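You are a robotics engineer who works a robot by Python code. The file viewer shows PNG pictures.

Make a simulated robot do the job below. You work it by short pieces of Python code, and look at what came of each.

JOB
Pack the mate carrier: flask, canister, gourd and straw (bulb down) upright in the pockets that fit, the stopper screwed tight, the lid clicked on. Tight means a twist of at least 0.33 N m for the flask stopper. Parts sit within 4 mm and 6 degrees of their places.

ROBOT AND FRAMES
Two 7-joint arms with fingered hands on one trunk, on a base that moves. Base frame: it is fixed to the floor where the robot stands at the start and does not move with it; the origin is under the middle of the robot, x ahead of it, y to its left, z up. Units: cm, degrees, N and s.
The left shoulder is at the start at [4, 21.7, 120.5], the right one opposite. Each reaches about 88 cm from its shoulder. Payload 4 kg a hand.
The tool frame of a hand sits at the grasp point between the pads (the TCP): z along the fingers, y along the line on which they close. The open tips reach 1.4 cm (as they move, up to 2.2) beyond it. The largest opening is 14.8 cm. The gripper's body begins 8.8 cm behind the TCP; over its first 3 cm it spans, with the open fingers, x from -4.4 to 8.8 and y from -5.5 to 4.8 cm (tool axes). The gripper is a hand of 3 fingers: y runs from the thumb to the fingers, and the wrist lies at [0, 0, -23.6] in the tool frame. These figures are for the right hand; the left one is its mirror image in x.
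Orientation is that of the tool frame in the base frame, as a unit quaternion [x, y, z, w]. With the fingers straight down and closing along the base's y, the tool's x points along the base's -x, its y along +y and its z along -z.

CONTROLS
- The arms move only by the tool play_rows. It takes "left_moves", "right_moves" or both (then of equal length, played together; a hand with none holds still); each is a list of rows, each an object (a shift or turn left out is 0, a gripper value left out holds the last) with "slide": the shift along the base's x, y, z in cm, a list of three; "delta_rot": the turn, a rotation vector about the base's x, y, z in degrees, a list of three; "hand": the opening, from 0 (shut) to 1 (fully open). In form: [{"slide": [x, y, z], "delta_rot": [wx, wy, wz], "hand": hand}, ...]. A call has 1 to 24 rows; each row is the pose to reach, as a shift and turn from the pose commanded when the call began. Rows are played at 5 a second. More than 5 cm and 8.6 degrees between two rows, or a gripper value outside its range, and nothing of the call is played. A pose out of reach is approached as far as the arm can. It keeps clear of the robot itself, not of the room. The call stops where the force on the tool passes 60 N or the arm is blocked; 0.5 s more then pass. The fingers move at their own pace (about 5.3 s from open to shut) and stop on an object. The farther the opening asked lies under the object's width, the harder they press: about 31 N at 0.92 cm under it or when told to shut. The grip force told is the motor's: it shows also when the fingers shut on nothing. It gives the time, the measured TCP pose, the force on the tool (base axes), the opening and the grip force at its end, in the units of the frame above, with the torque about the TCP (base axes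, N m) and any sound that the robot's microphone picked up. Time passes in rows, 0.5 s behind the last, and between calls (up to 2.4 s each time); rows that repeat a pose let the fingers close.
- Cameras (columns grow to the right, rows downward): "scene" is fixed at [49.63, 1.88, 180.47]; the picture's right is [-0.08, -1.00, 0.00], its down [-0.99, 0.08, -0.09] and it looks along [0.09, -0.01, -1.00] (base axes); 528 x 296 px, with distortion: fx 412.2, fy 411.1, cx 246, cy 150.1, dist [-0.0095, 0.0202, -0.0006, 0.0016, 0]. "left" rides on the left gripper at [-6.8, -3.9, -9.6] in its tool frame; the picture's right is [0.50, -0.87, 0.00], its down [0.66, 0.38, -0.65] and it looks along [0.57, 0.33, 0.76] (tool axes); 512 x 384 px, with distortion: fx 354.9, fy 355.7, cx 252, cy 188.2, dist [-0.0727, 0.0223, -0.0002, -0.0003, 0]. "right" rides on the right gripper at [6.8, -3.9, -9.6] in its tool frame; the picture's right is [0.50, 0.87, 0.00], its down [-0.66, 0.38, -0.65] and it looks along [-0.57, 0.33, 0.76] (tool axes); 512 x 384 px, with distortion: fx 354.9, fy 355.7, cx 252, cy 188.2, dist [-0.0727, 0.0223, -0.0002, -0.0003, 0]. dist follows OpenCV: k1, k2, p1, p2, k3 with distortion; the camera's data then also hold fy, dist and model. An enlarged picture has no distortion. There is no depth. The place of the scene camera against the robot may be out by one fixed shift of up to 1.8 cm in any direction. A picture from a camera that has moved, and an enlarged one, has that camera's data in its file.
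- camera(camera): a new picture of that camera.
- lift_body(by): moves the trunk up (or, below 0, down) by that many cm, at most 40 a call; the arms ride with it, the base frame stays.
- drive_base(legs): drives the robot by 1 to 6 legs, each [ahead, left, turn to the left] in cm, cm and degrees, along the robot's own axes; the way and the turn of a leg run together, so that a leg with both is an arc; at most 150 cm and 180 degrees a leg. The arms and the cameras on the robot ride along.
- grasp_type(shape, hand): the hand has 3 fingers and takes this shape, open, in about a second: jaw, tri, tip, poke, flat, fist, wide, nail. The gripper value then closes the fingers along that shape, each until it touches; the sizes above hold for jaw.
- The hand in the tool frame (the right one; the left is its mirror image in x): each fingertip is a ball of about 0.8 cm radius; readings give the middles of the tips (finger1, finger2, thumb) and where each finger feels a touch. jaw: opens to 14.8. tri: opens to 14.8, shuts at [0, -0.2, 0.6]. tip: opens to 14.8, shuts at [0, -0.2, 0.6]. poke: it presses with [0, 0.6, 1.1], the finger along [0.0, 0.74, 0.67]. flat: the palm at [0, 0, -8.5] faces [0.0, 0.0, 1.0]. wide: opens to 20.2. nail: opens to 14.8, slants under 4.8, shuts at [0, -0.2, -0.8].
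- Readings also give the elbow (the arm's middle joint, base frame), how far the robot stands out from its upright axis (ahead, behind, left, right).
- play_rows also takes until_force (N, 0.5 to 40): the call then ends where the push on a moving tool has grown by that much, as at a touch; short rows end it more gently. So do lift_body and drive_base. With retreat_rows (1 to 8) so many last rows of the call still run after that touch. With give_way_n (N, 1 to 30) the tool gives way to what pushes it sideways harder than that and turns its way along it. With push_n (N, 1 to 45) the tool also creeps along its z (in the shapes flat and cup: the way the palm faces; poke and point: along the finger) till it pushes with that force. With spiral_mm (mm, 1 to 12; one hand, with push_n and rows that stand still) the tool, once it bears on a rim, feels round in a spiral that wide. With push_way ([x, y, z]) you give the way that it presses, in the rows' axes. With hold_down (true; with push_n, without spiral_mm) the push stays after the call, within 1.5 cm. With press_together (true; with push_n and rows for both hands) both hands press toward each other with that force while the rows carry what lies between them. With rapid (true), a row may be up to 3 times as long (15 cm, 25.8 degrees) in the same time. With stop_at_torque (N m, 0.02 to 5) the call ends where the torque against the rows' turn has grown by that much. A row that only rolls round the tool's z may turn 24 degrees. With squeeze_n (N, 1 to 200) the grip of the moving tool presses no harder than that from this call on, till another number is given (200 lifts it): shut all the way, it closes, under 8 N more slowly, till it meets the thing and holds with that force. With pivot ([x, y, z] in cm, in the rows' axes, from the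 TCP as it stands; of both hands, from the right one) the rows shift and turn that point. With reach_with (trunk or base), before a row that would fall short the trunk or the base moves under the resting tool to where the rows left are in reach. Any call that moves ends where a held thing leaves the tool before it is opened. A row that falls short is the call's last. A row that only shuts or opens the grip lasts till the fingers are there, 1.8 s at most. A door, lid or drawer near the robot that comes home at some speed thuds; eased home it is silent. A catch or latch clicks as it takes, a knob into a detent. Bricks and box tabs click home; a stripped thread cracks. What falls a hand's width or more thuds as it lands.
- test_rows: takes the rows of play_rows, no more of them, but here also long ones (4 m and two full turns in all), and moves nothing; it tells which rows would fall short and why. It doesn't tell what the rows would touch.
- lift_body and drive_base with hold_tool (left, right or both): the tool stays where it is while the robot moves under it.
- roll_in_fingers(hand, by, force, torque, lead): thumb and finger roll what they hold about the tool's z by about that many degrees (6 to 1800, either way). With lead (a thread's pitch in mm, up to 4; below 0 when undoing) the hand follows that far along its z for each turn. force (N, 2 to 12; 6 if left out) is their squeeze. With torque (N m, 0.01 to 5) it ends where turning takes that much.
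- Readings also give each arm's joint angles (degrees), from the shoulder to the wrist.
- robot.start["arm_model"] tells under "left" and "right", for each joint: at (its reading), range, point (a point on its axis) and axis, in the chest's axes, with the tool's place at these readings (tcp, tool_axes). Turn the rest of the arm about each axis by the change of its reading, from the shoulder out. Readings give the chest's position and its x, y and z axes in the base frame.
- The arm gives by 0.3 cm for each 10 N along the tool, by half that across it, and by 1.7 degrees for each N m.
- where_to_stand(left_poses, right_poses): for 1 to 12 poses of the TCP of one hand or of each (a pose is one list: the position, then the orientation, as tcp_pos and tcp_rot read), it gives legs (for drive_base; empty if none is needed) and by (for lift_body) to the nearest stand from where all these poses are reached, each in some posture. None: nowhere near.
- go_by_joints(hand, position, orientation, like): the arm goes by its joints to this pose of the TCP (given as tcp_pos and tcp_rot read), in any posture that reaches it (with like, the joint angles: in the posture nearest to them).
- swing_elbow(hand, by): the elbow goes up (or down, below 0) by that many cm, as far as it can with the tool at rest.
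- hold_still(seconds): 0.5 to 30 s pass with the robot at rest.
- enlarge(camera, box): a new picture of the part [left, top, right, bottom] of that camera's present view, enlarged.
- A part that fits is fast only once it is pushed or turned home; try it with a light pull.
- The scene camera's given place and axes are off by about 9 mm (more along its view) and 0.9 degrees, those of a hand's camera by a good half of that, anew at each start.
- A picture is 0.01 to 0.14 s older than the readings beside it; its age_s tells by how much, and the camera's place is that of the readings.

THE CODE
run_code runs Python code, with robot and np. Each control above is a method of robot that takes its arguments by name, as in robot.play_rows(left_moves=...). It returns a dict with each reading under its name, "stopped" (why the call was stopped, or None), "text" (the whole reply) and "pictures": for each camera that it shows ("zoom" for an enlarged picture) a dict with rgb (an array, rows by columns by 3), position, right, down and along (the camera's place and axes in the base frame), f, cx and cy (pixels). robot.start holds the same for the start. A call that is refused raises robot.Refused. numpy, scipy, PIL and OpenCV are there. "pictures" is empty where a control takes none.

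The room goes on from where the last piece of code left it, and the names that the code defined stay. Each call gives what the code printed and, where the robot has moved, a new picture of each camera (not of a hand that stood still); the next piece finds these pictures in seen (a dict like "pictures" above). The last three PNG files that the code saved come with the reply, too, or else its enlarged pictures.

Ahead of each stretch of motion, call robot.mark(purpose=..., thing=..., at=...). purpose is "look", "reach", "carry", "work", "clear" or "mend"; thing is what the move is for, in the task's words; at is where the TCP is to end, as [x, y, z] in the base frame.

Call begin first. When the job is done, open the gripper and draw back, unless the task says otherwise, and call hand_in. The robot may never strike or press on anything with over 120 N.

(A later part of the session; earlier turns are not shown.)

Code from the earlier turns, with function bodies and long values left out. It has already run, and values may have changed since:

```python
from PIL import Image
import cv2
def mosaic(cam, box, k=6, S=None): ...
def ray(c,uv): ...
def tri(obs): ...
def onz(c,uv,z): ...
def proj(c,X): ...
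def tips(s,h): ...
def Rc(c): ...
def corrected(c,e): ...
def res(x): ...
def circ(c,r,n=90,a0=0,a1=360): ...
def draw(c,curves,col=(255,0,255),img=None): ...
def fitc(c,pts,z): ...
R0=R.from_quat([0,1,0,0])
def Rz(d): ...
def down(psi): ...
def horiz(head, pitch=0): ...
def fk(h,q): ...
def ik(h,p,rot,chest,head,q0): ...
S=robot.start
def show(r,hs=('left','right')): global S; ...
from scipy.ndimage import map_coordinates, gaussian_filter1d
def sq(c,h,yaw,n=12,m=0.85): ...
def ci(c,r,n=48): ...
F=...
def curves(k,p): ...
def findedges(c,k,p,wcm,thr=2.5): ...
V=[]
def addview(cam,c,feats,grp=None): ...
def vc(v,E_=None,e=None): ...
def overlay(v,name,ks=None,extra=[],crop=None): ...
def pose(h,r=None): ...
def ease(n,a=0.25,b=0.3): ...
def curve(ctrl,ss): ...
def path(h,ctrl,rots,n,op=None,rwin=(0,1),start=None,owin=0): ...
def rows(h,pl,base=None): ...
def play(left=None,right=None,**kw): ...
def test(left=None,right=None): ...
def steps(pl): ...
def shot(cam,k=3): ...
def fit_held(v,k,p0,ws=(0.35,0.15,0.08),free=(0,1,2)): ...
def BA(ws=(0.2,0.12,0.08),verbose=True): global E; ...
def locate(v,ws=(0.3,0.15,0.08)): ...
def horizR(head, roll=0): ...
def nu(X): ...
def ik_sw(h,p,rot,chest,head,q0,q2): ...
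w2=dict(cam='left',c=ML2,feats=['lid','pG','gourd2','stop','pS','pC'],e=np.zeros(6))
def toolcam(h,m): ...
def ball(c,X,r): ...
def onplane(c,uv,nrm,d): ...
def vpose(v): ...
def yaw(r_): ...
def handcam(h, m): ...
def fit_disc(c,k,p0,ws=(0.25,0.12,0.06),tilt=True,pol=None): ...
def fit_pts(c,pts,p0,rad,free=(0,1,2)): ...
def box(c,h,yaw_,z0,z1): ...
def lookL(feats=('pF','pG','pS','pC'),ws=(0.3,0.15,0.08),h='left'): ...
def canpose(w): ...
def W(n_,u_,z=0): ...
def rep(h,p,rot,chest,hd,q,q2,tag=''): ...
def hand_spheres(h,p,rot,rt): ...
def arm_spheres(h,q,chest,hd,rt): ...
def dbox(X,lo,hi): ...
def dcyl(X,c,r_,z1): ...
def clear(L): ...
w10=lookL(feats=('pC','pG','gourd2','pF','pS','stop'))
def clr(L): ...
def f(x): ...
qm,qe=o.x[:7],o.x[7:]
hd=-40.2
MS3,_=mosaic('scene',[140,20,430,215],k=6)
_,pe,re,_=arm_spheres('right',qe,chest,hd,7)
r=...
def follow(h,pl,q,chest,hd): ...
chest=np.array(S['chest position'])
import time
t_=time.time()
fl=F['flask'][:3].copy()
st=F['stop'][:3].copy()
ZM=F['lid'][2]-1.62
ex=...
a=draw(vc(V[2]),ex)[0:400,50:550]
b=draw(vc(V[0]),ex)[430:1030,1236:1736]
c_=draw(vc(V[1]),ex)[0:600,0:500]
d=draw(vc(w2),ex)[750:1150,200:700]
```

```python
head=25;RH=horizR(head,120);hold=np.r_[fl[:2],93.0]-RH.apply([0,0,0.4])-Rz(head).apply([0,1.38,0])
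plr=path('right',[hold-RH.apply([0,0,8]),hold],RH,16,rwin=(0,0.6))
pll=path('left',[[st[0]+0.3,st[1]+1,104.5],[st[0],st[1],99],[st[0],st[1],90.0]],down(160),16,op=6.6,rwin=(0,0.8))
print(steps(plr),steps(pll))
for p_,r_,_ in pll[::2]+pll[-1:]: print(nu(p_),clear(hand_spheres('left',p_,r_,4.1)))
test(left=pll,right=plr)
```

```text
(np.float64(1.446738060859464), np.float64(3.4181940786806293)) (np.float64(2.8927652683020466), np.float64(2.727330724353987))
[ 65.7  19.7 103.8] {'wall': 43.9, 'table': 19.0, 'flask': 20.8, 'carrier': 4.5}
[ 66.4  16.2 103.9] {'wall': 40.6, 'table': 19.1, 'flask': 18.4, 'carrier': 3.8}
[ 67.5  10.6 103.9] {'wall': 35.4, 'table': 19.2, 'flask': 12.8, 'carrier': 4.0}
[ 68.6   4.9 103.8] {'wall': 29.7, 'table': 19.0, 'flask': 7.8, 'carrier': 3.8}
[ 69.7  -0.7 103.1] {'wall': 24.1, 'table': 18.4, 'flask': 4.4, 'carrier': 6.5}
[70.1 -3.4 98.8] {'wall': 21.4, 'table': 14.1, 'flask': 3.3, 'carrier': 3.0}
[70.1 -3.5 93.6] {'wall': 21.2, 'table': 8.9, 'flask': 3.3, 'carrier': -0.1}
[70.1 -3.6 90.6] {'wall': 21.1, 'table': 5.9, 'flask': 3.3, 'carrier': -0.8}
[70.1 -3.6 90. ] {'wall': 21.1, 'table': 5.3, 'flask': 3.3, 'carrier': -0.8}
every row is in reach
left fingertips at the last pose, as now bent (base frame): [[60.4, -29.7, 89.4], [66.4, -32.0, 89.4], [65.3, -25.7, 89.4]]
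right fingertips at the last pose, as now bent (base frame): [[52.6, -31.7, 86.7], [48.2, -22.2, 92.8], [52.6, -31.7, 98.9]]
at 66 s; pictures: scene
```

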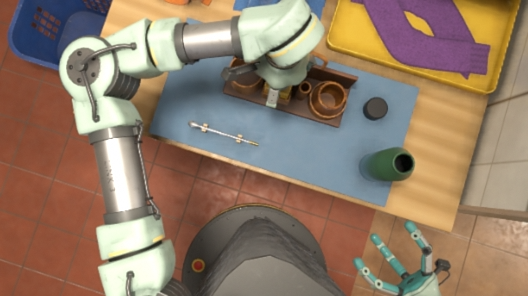

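```python
robot.mark(purpose='reach',thing='stopper and flask',at=[64.0,-28.9,85.4])
r=play(left=pll,right=plr)
print(nu(np.array(r['right_elbow'])))
w11=lookL(feats=('stop',),ws=(0.15,0.1,0.06))
v8=lookL(feats=('pG','pC','pS','gourd2'),h='right',ws=())
def cyl(c,r_,zs): return [circ([c[0],c[1],z],r_) for z in zs]
overlay(w11,'o.png',extra=cyl(st,2.52,[ZM]))
overlay(v8,'o2.png',extra=cyl(fl,3.37,[ZM,86,89,92,95,98,99.8]))
```

```text
t 70.8 stopped: None
left pos [64.21, -29.1, 89.98] zyx [160.08  -0.06   0.34] F [0.2, 0.4, -0.5] T [0.06, -0.02, 0.04] open 6.54 grip 0.1
   tips [[-3.45, 2.04, 0.63], [3.5, 2.01, 0.62], [0.01, -4.01, 0.6]] q [77.6, 14.8, -78.2, 66.8, -142.2, 113.9, 123.0] elbow [61.14, -1.0, 113.04]
right pos [50.53, -28.84, 92.85] zyx [150.24 -65.04  90.27] F [-0.2, 0.6, 0.0] T [-0.01, -0.01, 0.01] open 12.37 grip 0.0
   tips [[6.11, 3.54, 0.62], [-5.95, 3.52, 0.6], [-0.04, -6.95, 0.64]] q [22.9, 33.5, -45.0, 105.3, -75.2, 23.8, -46.2] elbow [1.34, -39.61, 92.2]
  | left joints allow a turn about the tool's z of: [300.0, -60.0]
  | right joints allow a turn about the tool's z of: [350.0, -120.0]
  | robot x, y, heading: [13.05, 3.28, -40.2]
  | chest position: [13.33, 2.45, 120.29]
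  | stops so far: 1
[ 15.7 -36.4  92.2]
view [ 0.   -0.04  0.08  0.28  0.03  0.02] 29
hand [ 64.24 -29.    89.85] [159.97   0.09   0.54]
no locate cannot access local variable 'ob' where it is not associated with a value
hand [ 50.53 -28.76  92.91] [149.87 -64.87  89.71]
at 71 s; pictures: scene, right, left, o.png, o2.png
```

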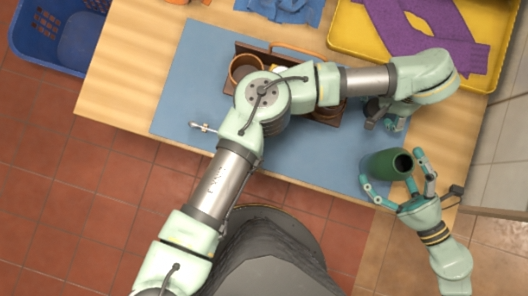

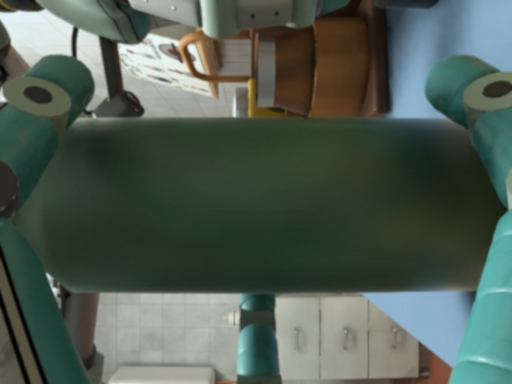

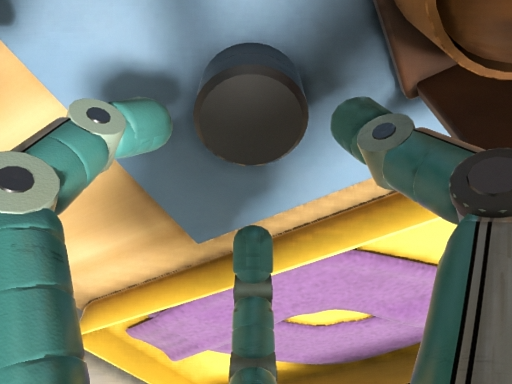

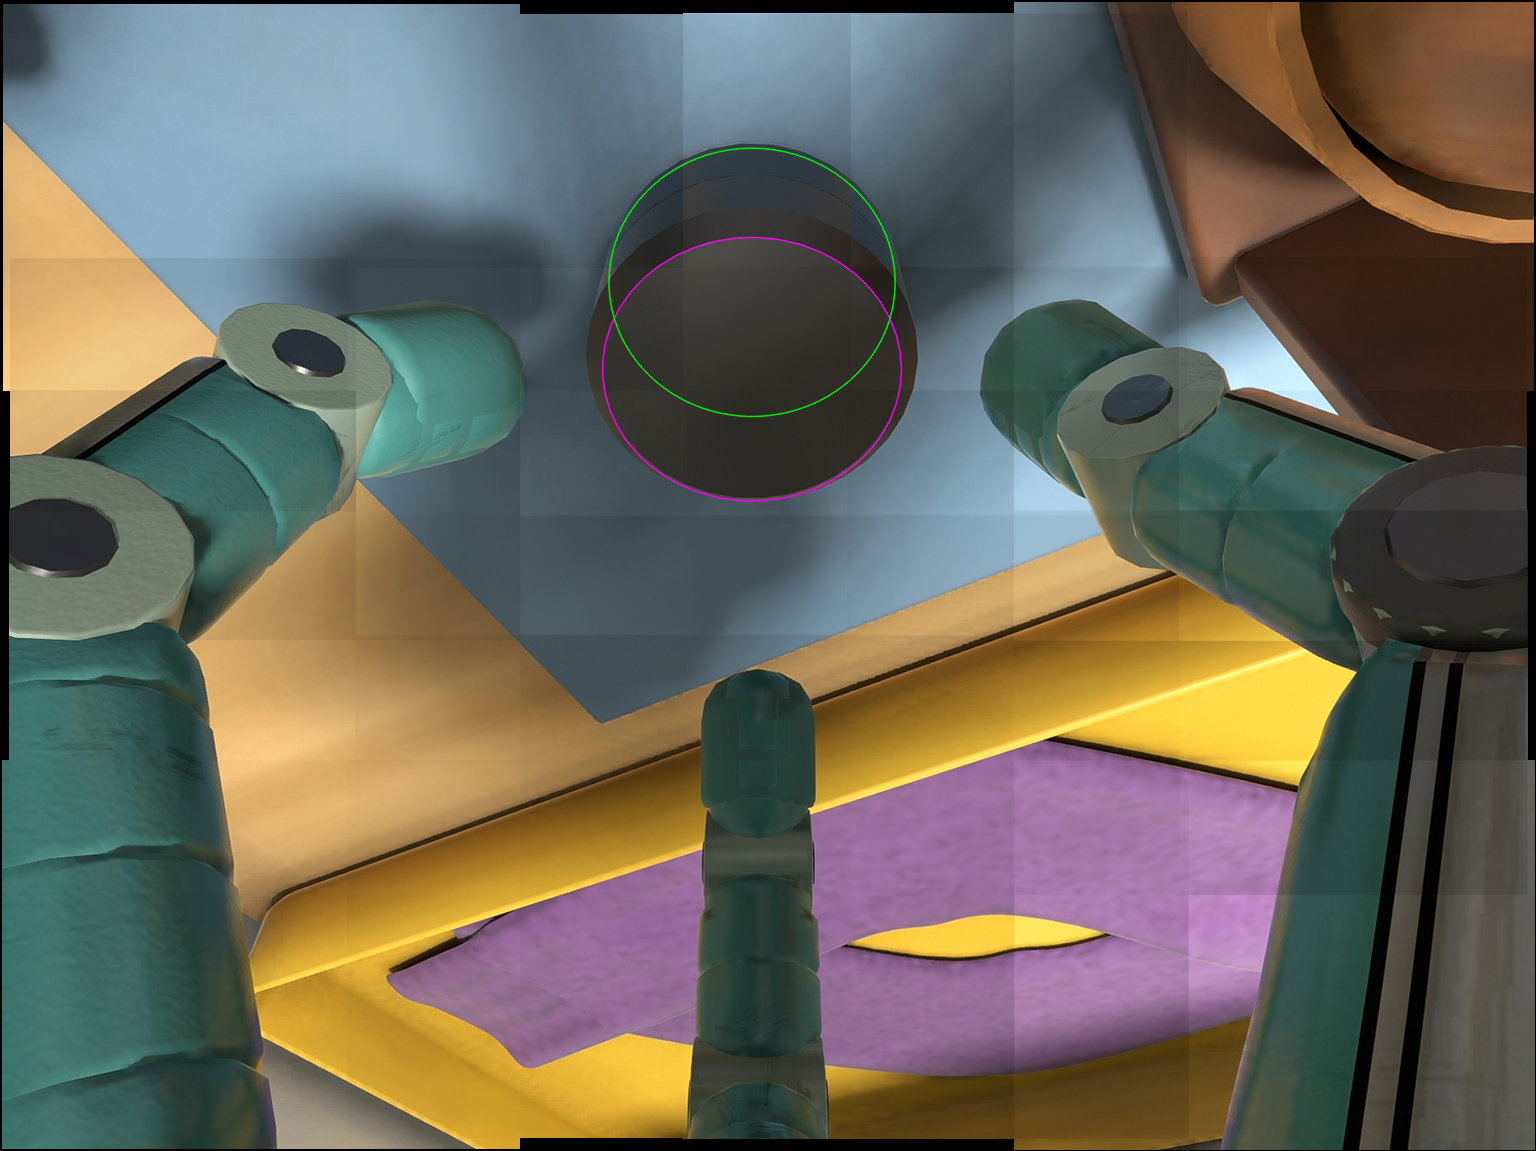

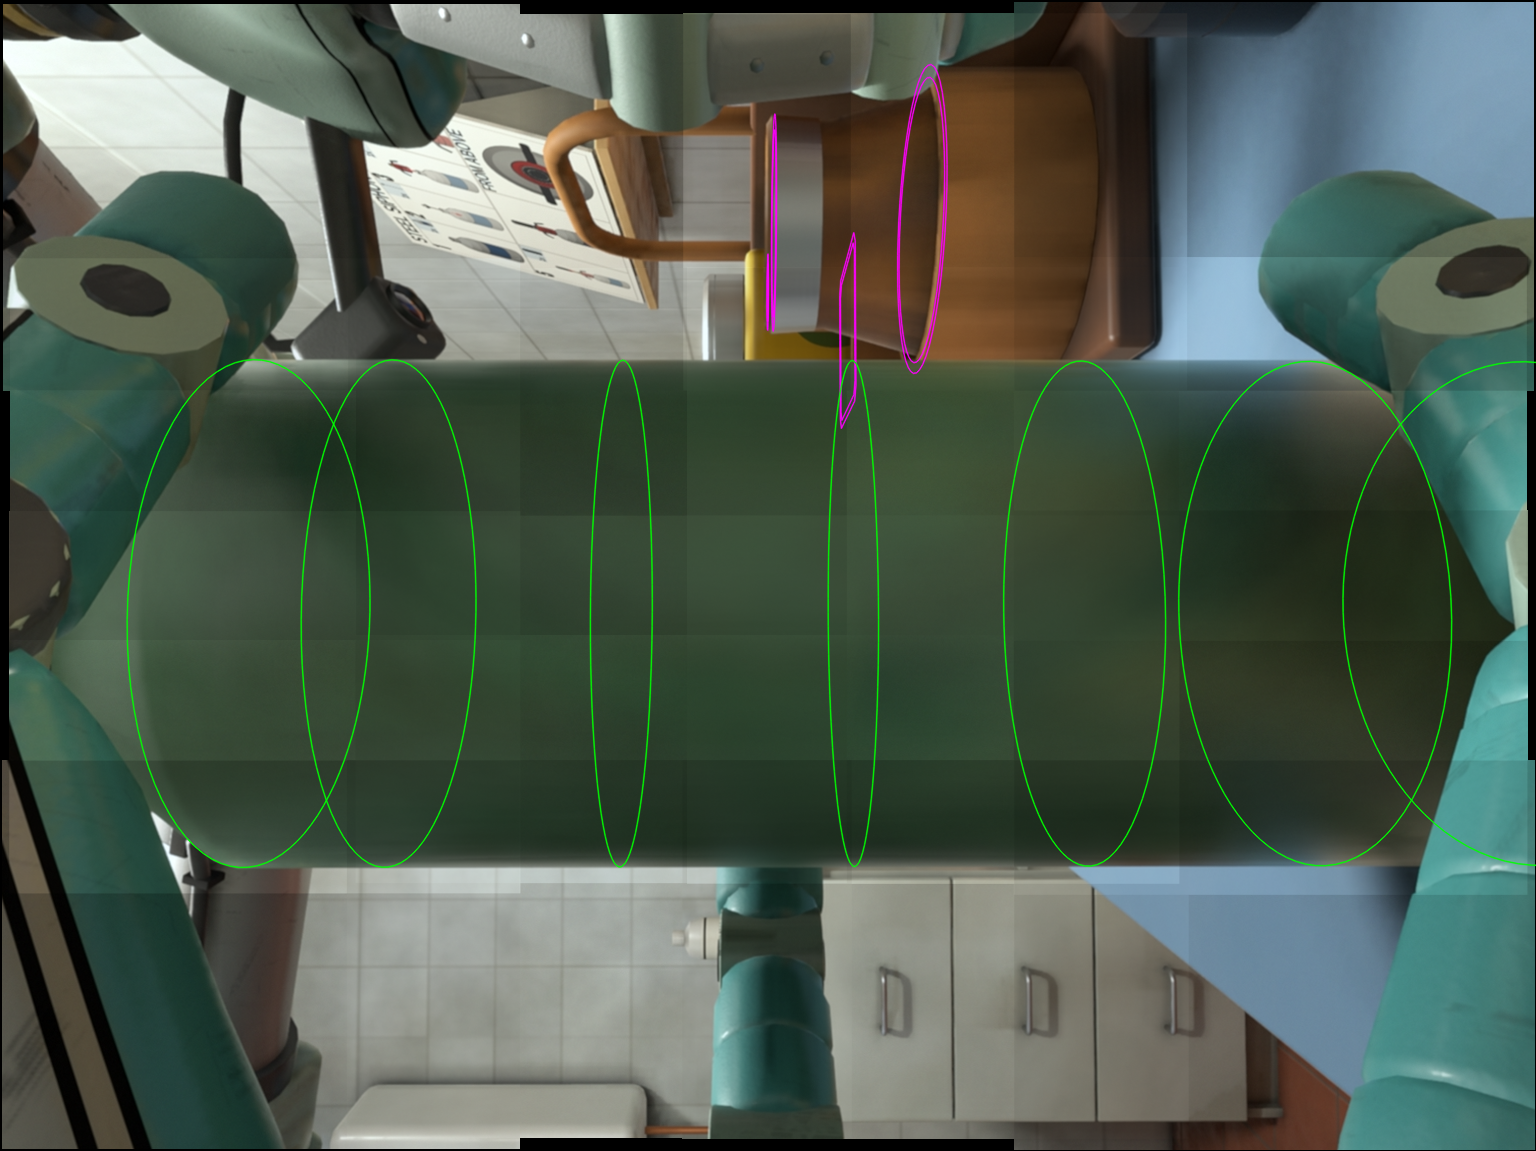

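```python
T=np.array([st[0],st[1],85.55])
pll=path('left',[[T[0],T[1],88.5],T],down(160),7,op=6.0)+[(T,down(160),0)]*3
Pr,Rr=pose('right')
plr=[(Pr,Rr,0)]*10
r=play(left=pll,right=plr,squeeze_n=25)
ML12=shot('left');MR9=shot('right')
c=handcam('left',ML12)
s3=np.array([0,0,0.75])
Image.fromarray(draw(c,[circ(s3,2.3),circ(s3-[0,0,3],2.55)],img=np.clip(ML12['rgb']*1.8,0,255).astype(np.uint8))[200:800,350:1200]).save('o.png')
v9=dict(cam='right',c=MR9,feats=['pG','gourd2'],e=np.zeros(6))
overlay(v9,'o2.png',extra=cyl(fl,3.37,[ZM,86,89,92,95,98,99.8]))
```

```text
t 74.4 stopped: None
left pos [63.83, -28.94, 85.51] zyx [159.96   0.02  -0.11] F [0.1, 0.0, -0.6] T [-0.01, 0.04, -0.01] open 4.57 grip 24.6
   tips [[-2.52, 1.5, 0.44], [2.72, 1.66, 0.63], [0.04, -2.94, 0.53]] q [72.9, 14.5, -77.8, 65.7, -143.5, 109.1, 124.4] elbow [60.5, -0.87, 110.55]
right pos [50.55, -28.87, 92.83] zyx [149.78 -64.72  89.48] F [0.5, 0.0, 1.8] T [0.02, 0.0, -0.02] open 6.99 grip 25.1
   tips [[2.87, 1.11, 0.26], [-5.0, 2.78, 0.49], [0.01, -3.75, 0.44]] q [23.0, 33.5, -45.0, 105.2, -75.3, 23.8, -46.3] elbow [0.83, -39.54, 92.19]
  | left_mean force: [-0.1, -0.08, 0.11]
  | left_touch: [[-2.19, 1.23, 0.43], [2.31, 1.41, 0.6], [0.04, -2.49, 0.54]]
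  | right_mean force: [1.22, -1.41, 1.95]
  | right_touch: [[2.35, 1.37, 0.4], [-4.64, 2.58, 0.61], [-0.41, -3.52, 0.52]]
  | left joints allow a turn about the tool's z of: [310.0, -60.0]
  | right joints allow a turn about the tool's z of: [350.0, -120.0]
  | robot x, y, heading: [13.05, 3.28, -40.2]
  | chest position: [13.35, 2.43, 120.29]
  | stops so far: 1
at 74 s; pictures: scene, right, left, o.png, o2.png
```

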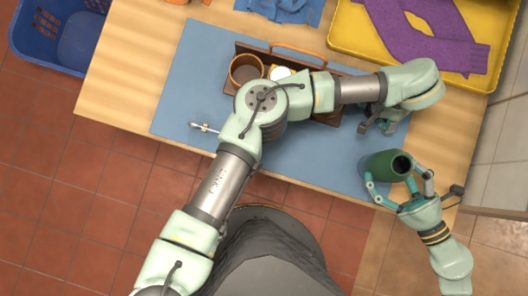

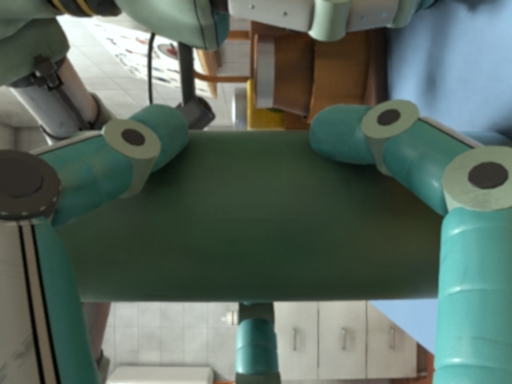

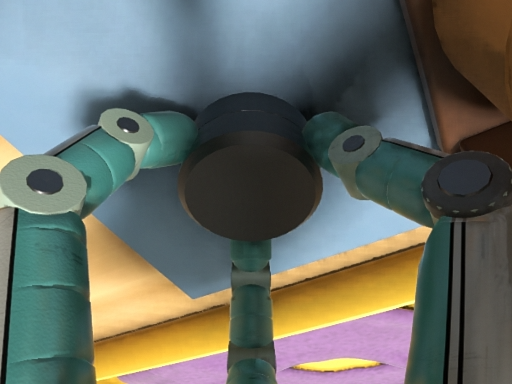

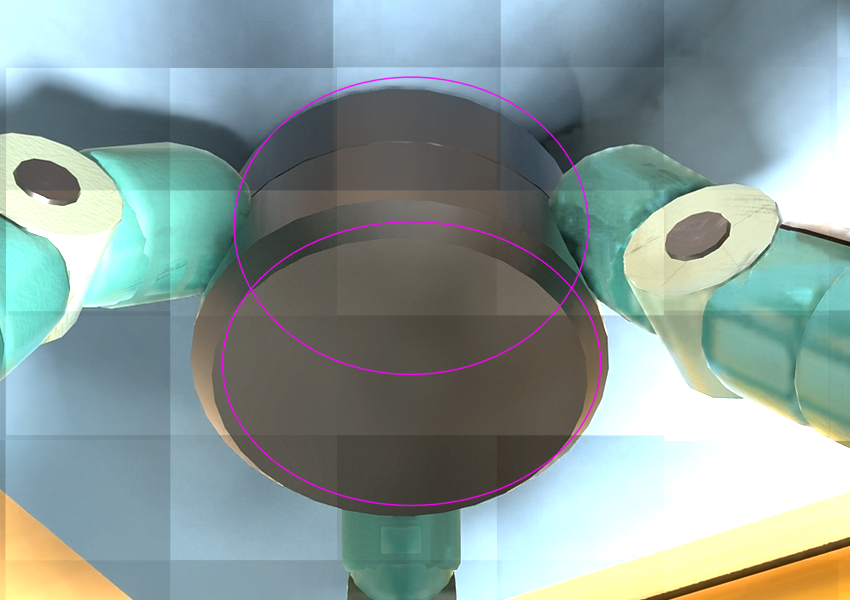

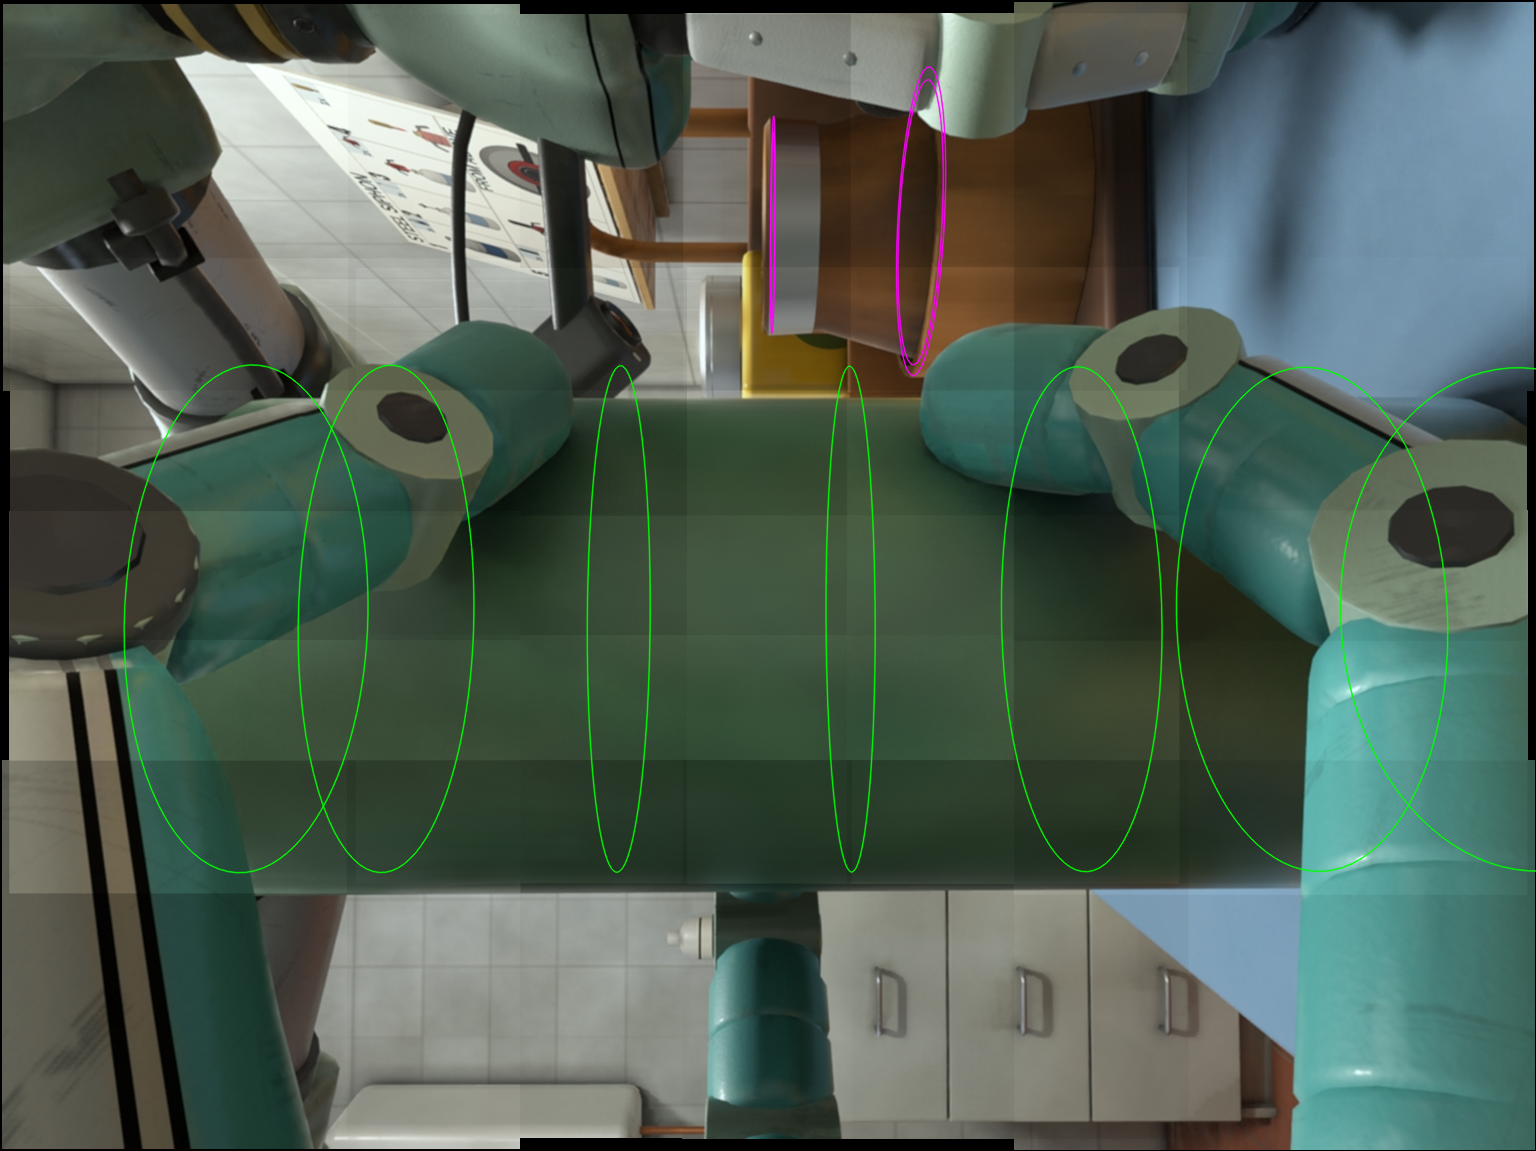

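```python
s3=fit_pts(c,[(562,576),(938,576),(750,437),(750,716)],[0,0,0.7],2.3)
MS4,_=mosaic('scene',[340,125,450,215],k=6);vs=dict(cam='scene',c=MS4,feats=[],e=np.zeros(6));MS4['_g']={}
f2=fit_held(vs,'flask',F['flask']+[-0.25,0.5,0,0,0],ws=(0.3,0.15,0.08),free=(0,1))
c9=vc(v9)
def axis_from_sil(c,u,v1,v2,rad):
    p,d1=ray(c,(u,v1));_,d2=ray(c,(u,v2));a1=d1[:2]/np.linalg.norm(d1[:2]);a2=d2[:2]/np.linalg.norm(d2[:2])
    half=np.arccos(a1@a2)/2;m=(a1+a2)/np.linalg.norm(a1+a2);D=rad/np.sin(half)
    return p[:2]+m*D,p[2]+d1[2]/np.linalg.norm(d1[:2])*D*np.cos(half)
print(axis_from_sil(c9,600,398,891,3.37),axis_from_sil(c9,900,398,890,3.37))
overlay(vs,'o.png',extra=cyl(f2,3.37,[ZM,99.7])+cyl(f2,2.09,[f2[2]]))
```

```text
[-0.07  0.2   0.81] [-0. -0.  0.  0.]
flask [ 50.04 -26.98 103.24   1.78   2.09] n 48 med 0.04
(array([ 50.15, -26.89]), np.float64(95.33359770436182)) (array([ 50.16, -26.89]), np.float64(91.25826561142884))
at 74 s; pictures: o.png
```

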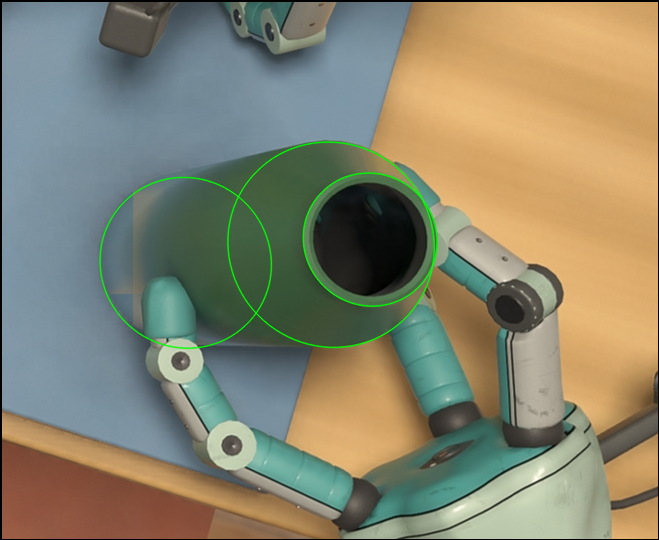

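```python
F['flask2']=f2.copy()
P,Rr=pose('left');psi=176
off=Rz(psi).apply(s3);T=np.array([f2[0]-off[0],f2[1]-off[1],107.0])
robot.mark(purpose='carry',thing='stopper',at=[float(T[0]),float(T[1]),104.3])
pl=path('left',[[P[0],P[1],99],[P[0]-5,P[1]+0.7,109],[T[0]+.3,T[1],109],T],down(psi),19,rwin=(0.3,0.95));pl+=[pl[-1]]
for p_,r_,_ in pl[3:17]: print(nu(p_),clear(hand_spheres('left',p_,r_,3)+[(p_-[0,0,0.7],2.9)])['flask'])
test(left=pl)
r=play(left=pl,squeeze_n=31)
w13=lookL(feats=('flask2',),ws=())
b=vpose(w13);sw=b[0]+(b[1]*R0.inv()).apply(s3);print('stopper',sw)
overlay(w13,'o.png',extra=cyl(f2,3.37,[ZM,99.7])+cyl(f2,2.09,[f2[2]]))
```

```text
[69.9 -3.7 90.4] 3.5
[69.8 -3.7 92.6] 3.4
[69.6 -3.7 94.8] 3.2
[69.4 -3.8 97. ] 3.0
[69.  -3.9 99.2] 2.8
[ 68.5  -4.  101.4] 3.0
[ 67.8  -4.2 103.5] 3.0
[ 66.7  -4.4 105.5] 3.4
[ 65.3  -4.7 107.2] 3.3
[ 63.5  -5.1 108.4] 2.7
[ 61.4  -5.6 109. ] 2.3
[ 59.4  -6.  108.9] 2.0
[ 57.9  -6.3 108.6] 1.7
[ 56.9  -6.5 108.1] 1.2
every row is in reach
left fingertips at the last pose, as now bent (base frame): [[47.3, -28.1, 106.6], [52.5, -28.6, 106.5], [50.2, -23.9, 106.6]]
t 78.6 stopped: None
left pos [49.89, -26.66, 107.15] zyx [175.76   0.12  -0.22] F [0.2, -0.1, -0.4] T [-0.01, 0.01, 0.03] open 4.54 grip 30.5
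   tips [[-2.52, 1.5, 0.44], [2.72, 1.66, 0.63], [0.04, -2.94, 0.53]] q [91.5, 13.2, -72.4, 94.5, -139.0, 137.2, 156.2] elbow [61.22, -2.38, 122.11]
  | left_touch: [[-2.2, 1.34, 0.51], [2.27, 1.38, 0.6], [0.13, -2.53, 0.52]]
  | right_touch: [[2.02, 0.74, 0.18], [-4.55, 2.72, 0.58], [-0.39, -3.42, 0.51]]
  | left joints allow a turn about the tool's z of: [340.0, -30.0]
  | robot x, y, heading: [13.05, 3.28, -40.2]
  | chest position: [13.29, 2.47, 120.29]
  | stops so far: 1
no locate cannot access local variable 'ob' where it is not associated with a value
hand [ 50.   -26.73 107.14] [175.81   0.25  -0.16]
stopper [ 50.06 -26.93 107.95]
at 79 s; pictures: scene, left, o.png
```

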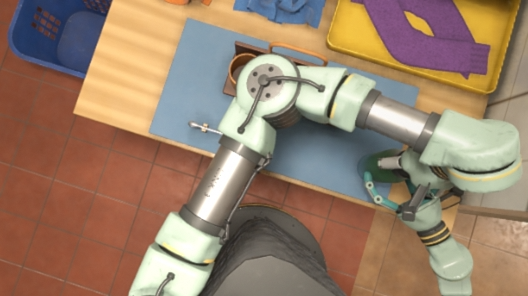

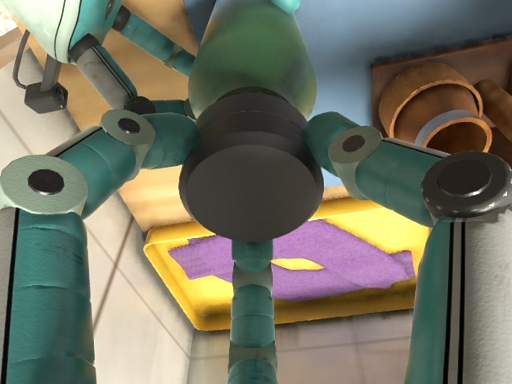

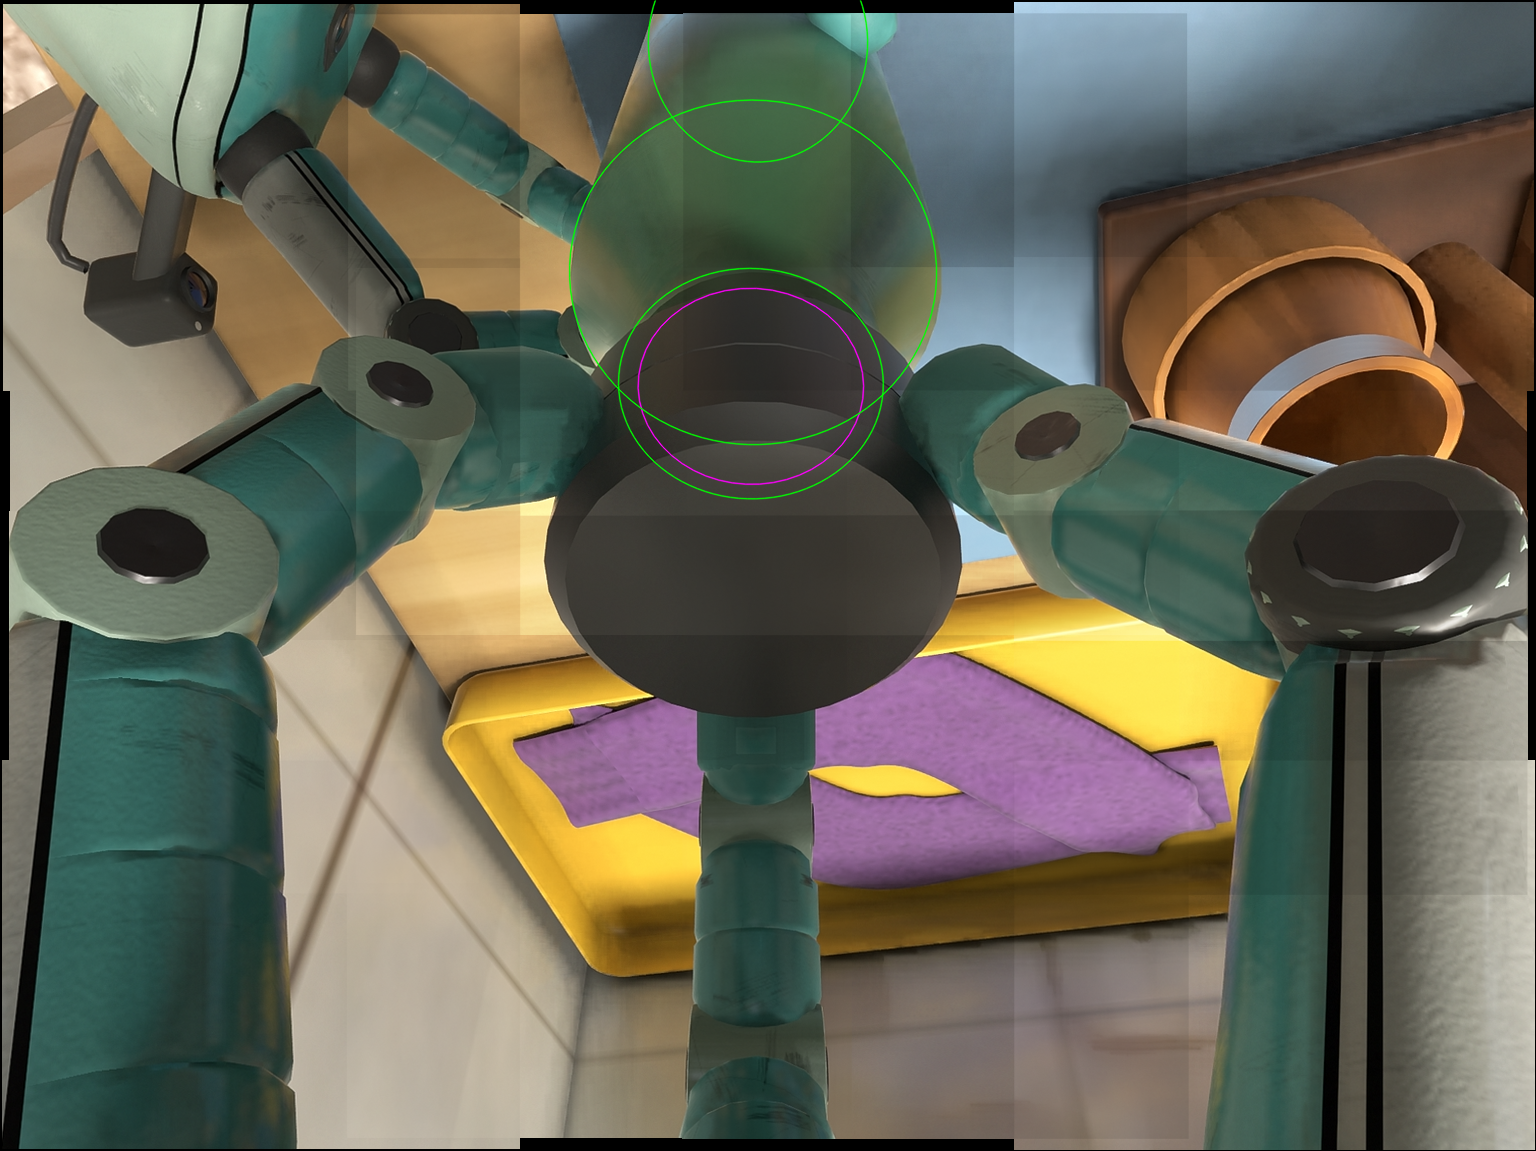

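```python
print(S['right_fingertips'],S['right_ft_force'],S['right_grip_force'],S['right_opening'])
w13['feats']=['pG','gourd2'];locate(w13)
c=handcam('left',w13['c']);s3=fit_pts(c,[(566,578),(942,578),(754,441),(754,718)],[0,0,0.7],2.3)
b=vpose(w13);sw=b[0]+(b[1]*R0.inv()).apply(s3);print('hand',b[0],yaw(b[1]),'stopper',sw)
def sil_rows(m,u,v0,v1):
    g=m['rgb'][v0:v1,u-4:u+5].astype(float).mean(1);d=np.abs(gaussian_filter1d(g,1.5,axis=0,order=1)).sum(1);i=d.argmax();return v0+i
MR10=shot('right')
for m in(MR9,MR10): print([(sil_rows(m,u,370,430),sil_rows(m,u,860,930)) for u in(660,880)],sil_rows(m,400,860,930),sil_rows(m,1200,860,930))
Image.fromarray(MR10['rgb']).save('o2.png')
overlay(w13,'o.png',extra=cyl(f2,3.37,[ZM,90,95,99.7])+cyl(f2,2.09,[f2[2]]),crop=(450,0,1536,600))
```

```text
[[2.52, 0.49, 0.08], [-4.98, 2.89, 0.49], [-0.01, -3.62, 0.36]] [-0.4, 0.9, 1.1] 25.6 6.8
view [ 0.02 -0.05  0.01  0.07  0.08 -0.21] 104
[-0.14  0.18  0.81] [ 0.01  0.01 -0.01 -0.  ]
hand [ 49.98 -26.67 107.09] [176.03   0.35  -0.19] stopper [ 50.11 -26.86 107.9 ]
[(np.int64(399), np.int64(892)), (np.int64(397), np.int64(890))] 894 888
[(np.int64(384), np.int64(892)), (np.int64(395), np.int64(889))] 896 885
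at 79 s; pictures: o2.png, o.png
```

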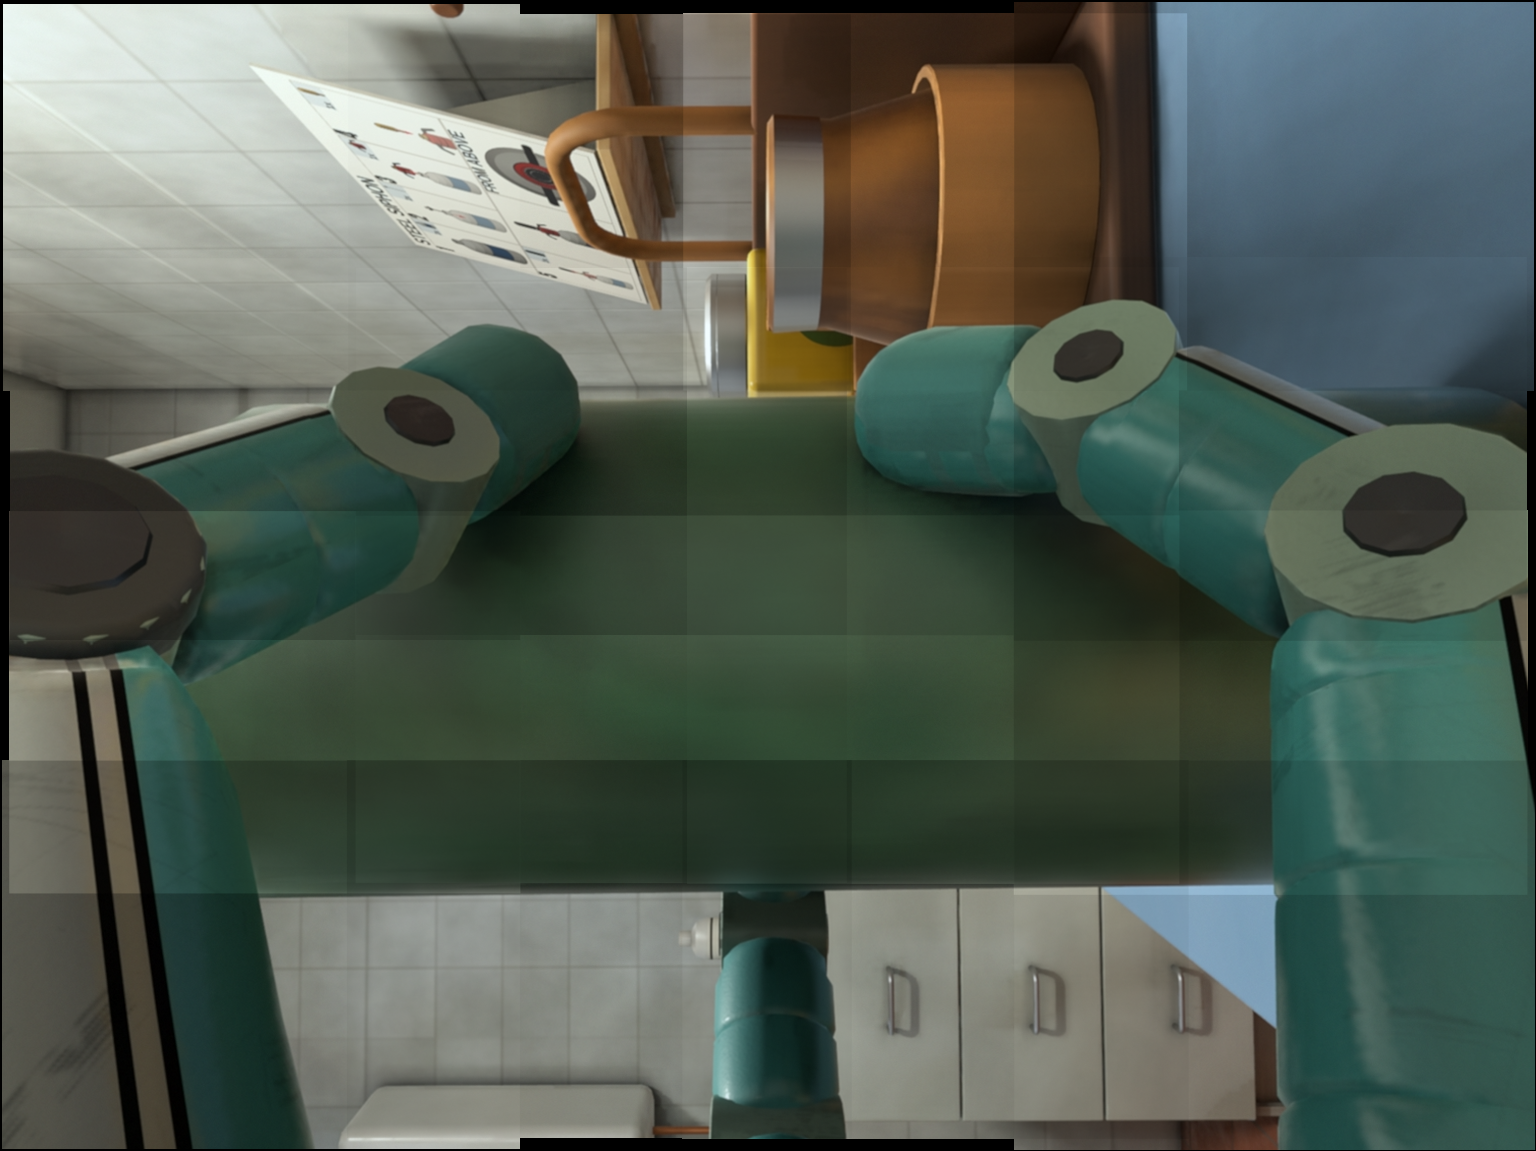

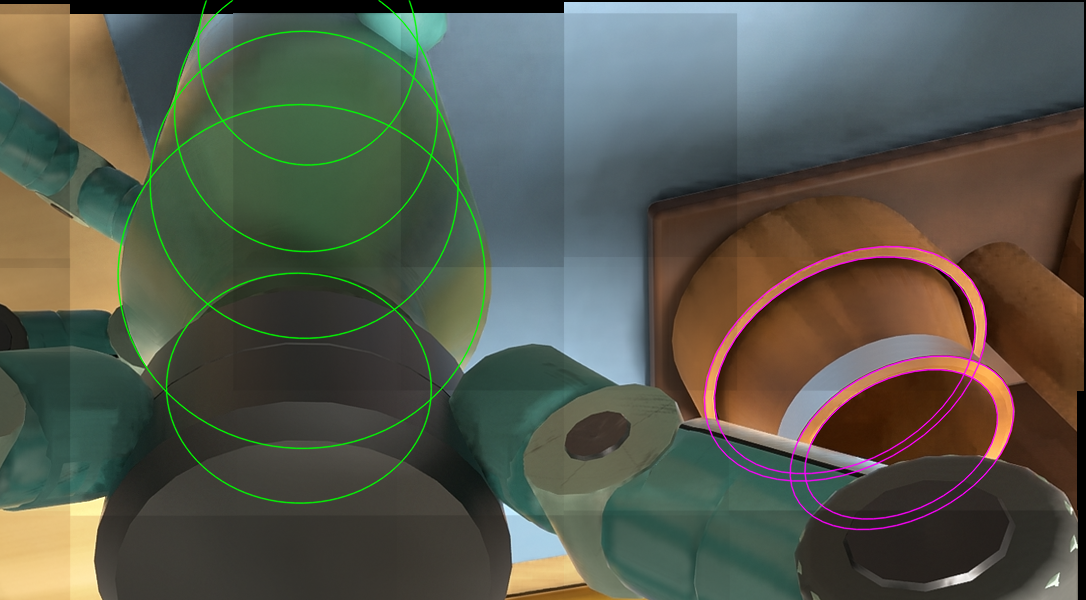

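```python
P,Rr=pose('left');d=np.array([-0.05,-0.04,0])
pl=[(P+d+[0,0,-z],Rr,None) for z in [0.4,0.9,1.4,1.8,2.15,2.45,2.7,2.95,3.2,3.45,3.7]]
r=play(left=pl,until_force=5)
print(S['right_fingertips'],S['right_ft_force'],S['right_wrist_torque'])
w14=lookL(feats=('pG','gourd2'))
b=vpose(w14);sw=b[0]+(b[1]*R0.inv()).apply(s3);print('stopper',sw)
overlay(w14,'o.png',extra=cyl(f2,3.37,[ZM,90,95,99.7])+[circ(sw,2.3)])
```

```text
t 81.0 stopped: stopped in row 9 (left hand): the force on the tool changed by as much as was asked; the commanded pose now lies on the row's line, as far along as the tool got
left pos [49.79, -26.89, 104.58] zyx [175.99   0.11   0.  ] F [0.4, 0.7, 0.4] T [0.03, -0.08, -0.03] open 4.55 grip 30.9
   tips [[-2.57, 1.52, 0.55], [2.72, 1.66, 0.63], [0.04, -2.94, 0.53]] q [88.8, 13.2, -73.3, 95.2, -140.5, 135.3, 157.4] elbow [61.13, -2.33, 120.5]
  | left_touch: [[-2.1, 1.28, 0.52], [2.39, 1.35, 0.56], [0.07, -2.48, 0.5]]
  | right_touch: [[2.04, 0.84, 0.2], [-4.6, 2.6, 0.51], [-0.36, -3.39, 0.49]]
  | left joints allow a turn about the tool's z of: [340.0, -30.0]
  | robot x, y, heading: [13.05, 3.28, -40.2]
  | chest position: [13.29, 2.47, 120.29]
  | stops so far: 1
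  | stopped in row 9 (left hand): the force on the tool changed by as much as was asked; the commanded pose now lies on the row's line, as far along as the tool got
[[2.39, 0.53, 0.07], [-4.94, 2.82, 0.53], [-0.01, -3.62, 0.36]] [0.9, -0.1, -0.4] [0.07, 0.07, -0.02]
view [-0.01 -0.06 -0.02  0.18  0.09 -0.15] 93
hand [ 50.05 -26.8  104.61] [175.96   0.12  -0.11]
stopper [ 50.17 -26.99 105.41]
at 81 s; pictures: scene, left, o.png
```

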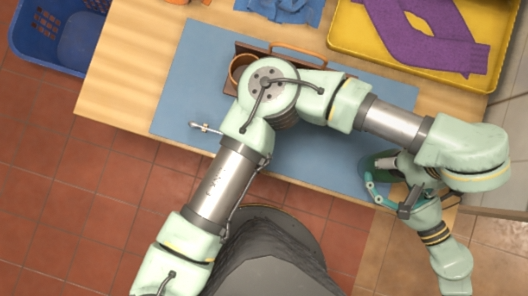

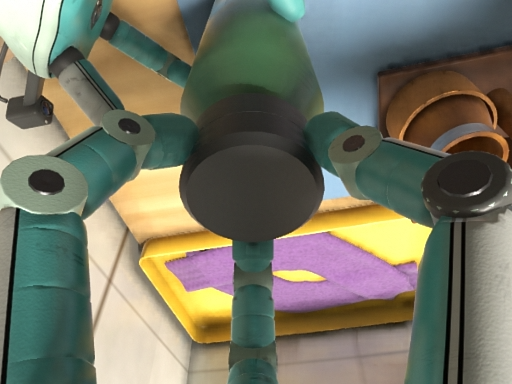

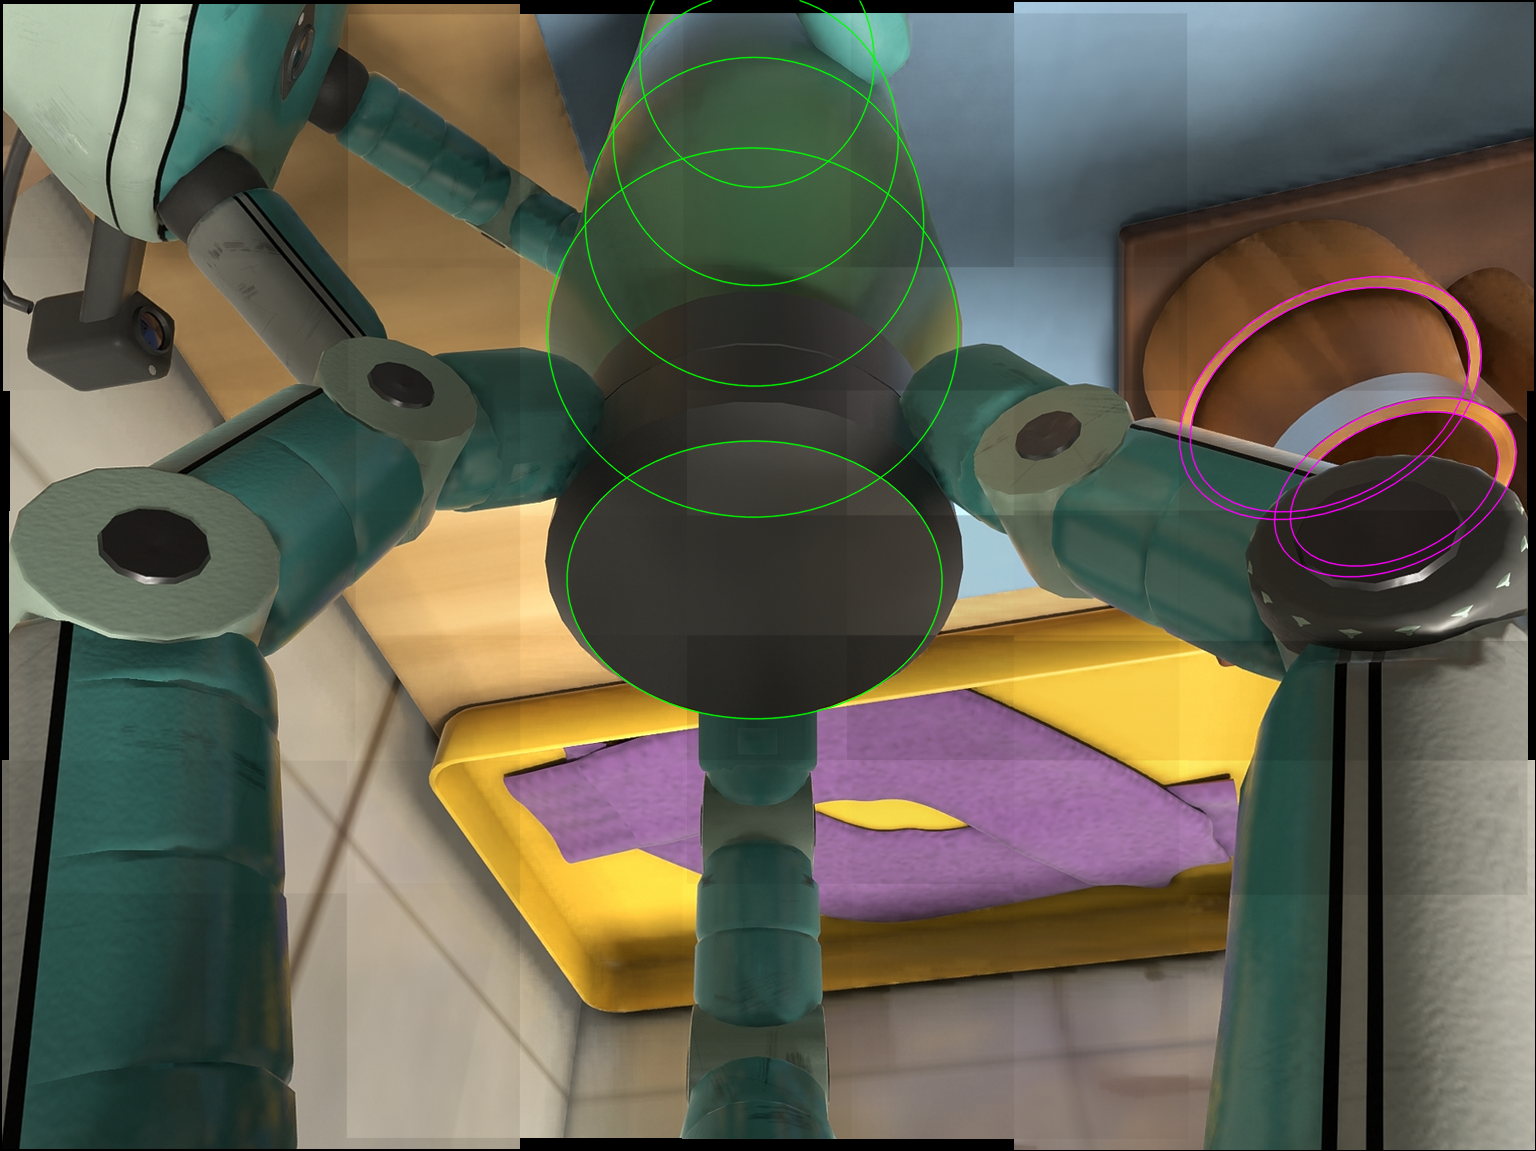

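```python
robot.mark(purpose='work',thing='stopper',at=[50.1,-27.0,104.2])
def screw(angs,tq,push=5):
    P,Rr=pose('left');piv=(Rr*R0.inv()).apply([s3[0],s3[1],0])*0.85
    kw=dict(push_n=push) if push else {}
    r=show(robot.play_rows(left_moves=[{'delta_rot':[0,0,-float(a)]} for a in angs],pivot=[float(x) for x in piv],stop_at_torque=tq,**kw))
    return r
r=screw(np.cumsum([5,10]+[14]*14+[9]),0.2)
```

```text
t 84.8 stopped: None
left pos [49.99, -27.12, 104.36] zyx [-44.16   0.15  -0.06] F [0.0, 2.5, 5.1] T [0.01, 0.02, 0.05] open 4.62 grip 30.6
   tips [[-2.6, 1.53, 0.48], [2.71, 1.59, 0.49], [0.04, -2.94, 0.53]] q [106.4, 14.1, -98.8, 94.4, -105.9, 101.4, -47.1] elbow [60.3, -0.94, 130.26]
right pos [50.54, -29.08, 92.87] zyx [149.04 -64.95  89.94] F [-0.6, -1.7, 0.3] T [0.31, 0.18, -0.06] open 6.78 grip 24.9
   tips [[2.55, 0.41, 0.04], [-4.91, 2.89, 0.56], [-0.01, -3.62, 0.36]] q [22.9, 33.6, -44.9, 105.1, -74.8, 23.8, -45.6] elbow [1.21, -39.52, 92.23]
  | left_touch: [[-2.13, 1.27, 0.53], [2.3, 1.28, 0.56], [0.07, -2.53, 0.48]]
  | right_touch: [[2.07, 0.77, 0.22], [-4.59, 2.66, 0.47], [-0.43, -3.37, 0.59]]
  | left joints allow a turn about the tool's z of: [120.0, -250.0]
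  | robot x, y, heading: [13.05, 3.28, -40.2]
  | chest position: [13.34, 2.6, 120.3]
  | stops so far: 1
at 85 s; pictures: scene, left
```

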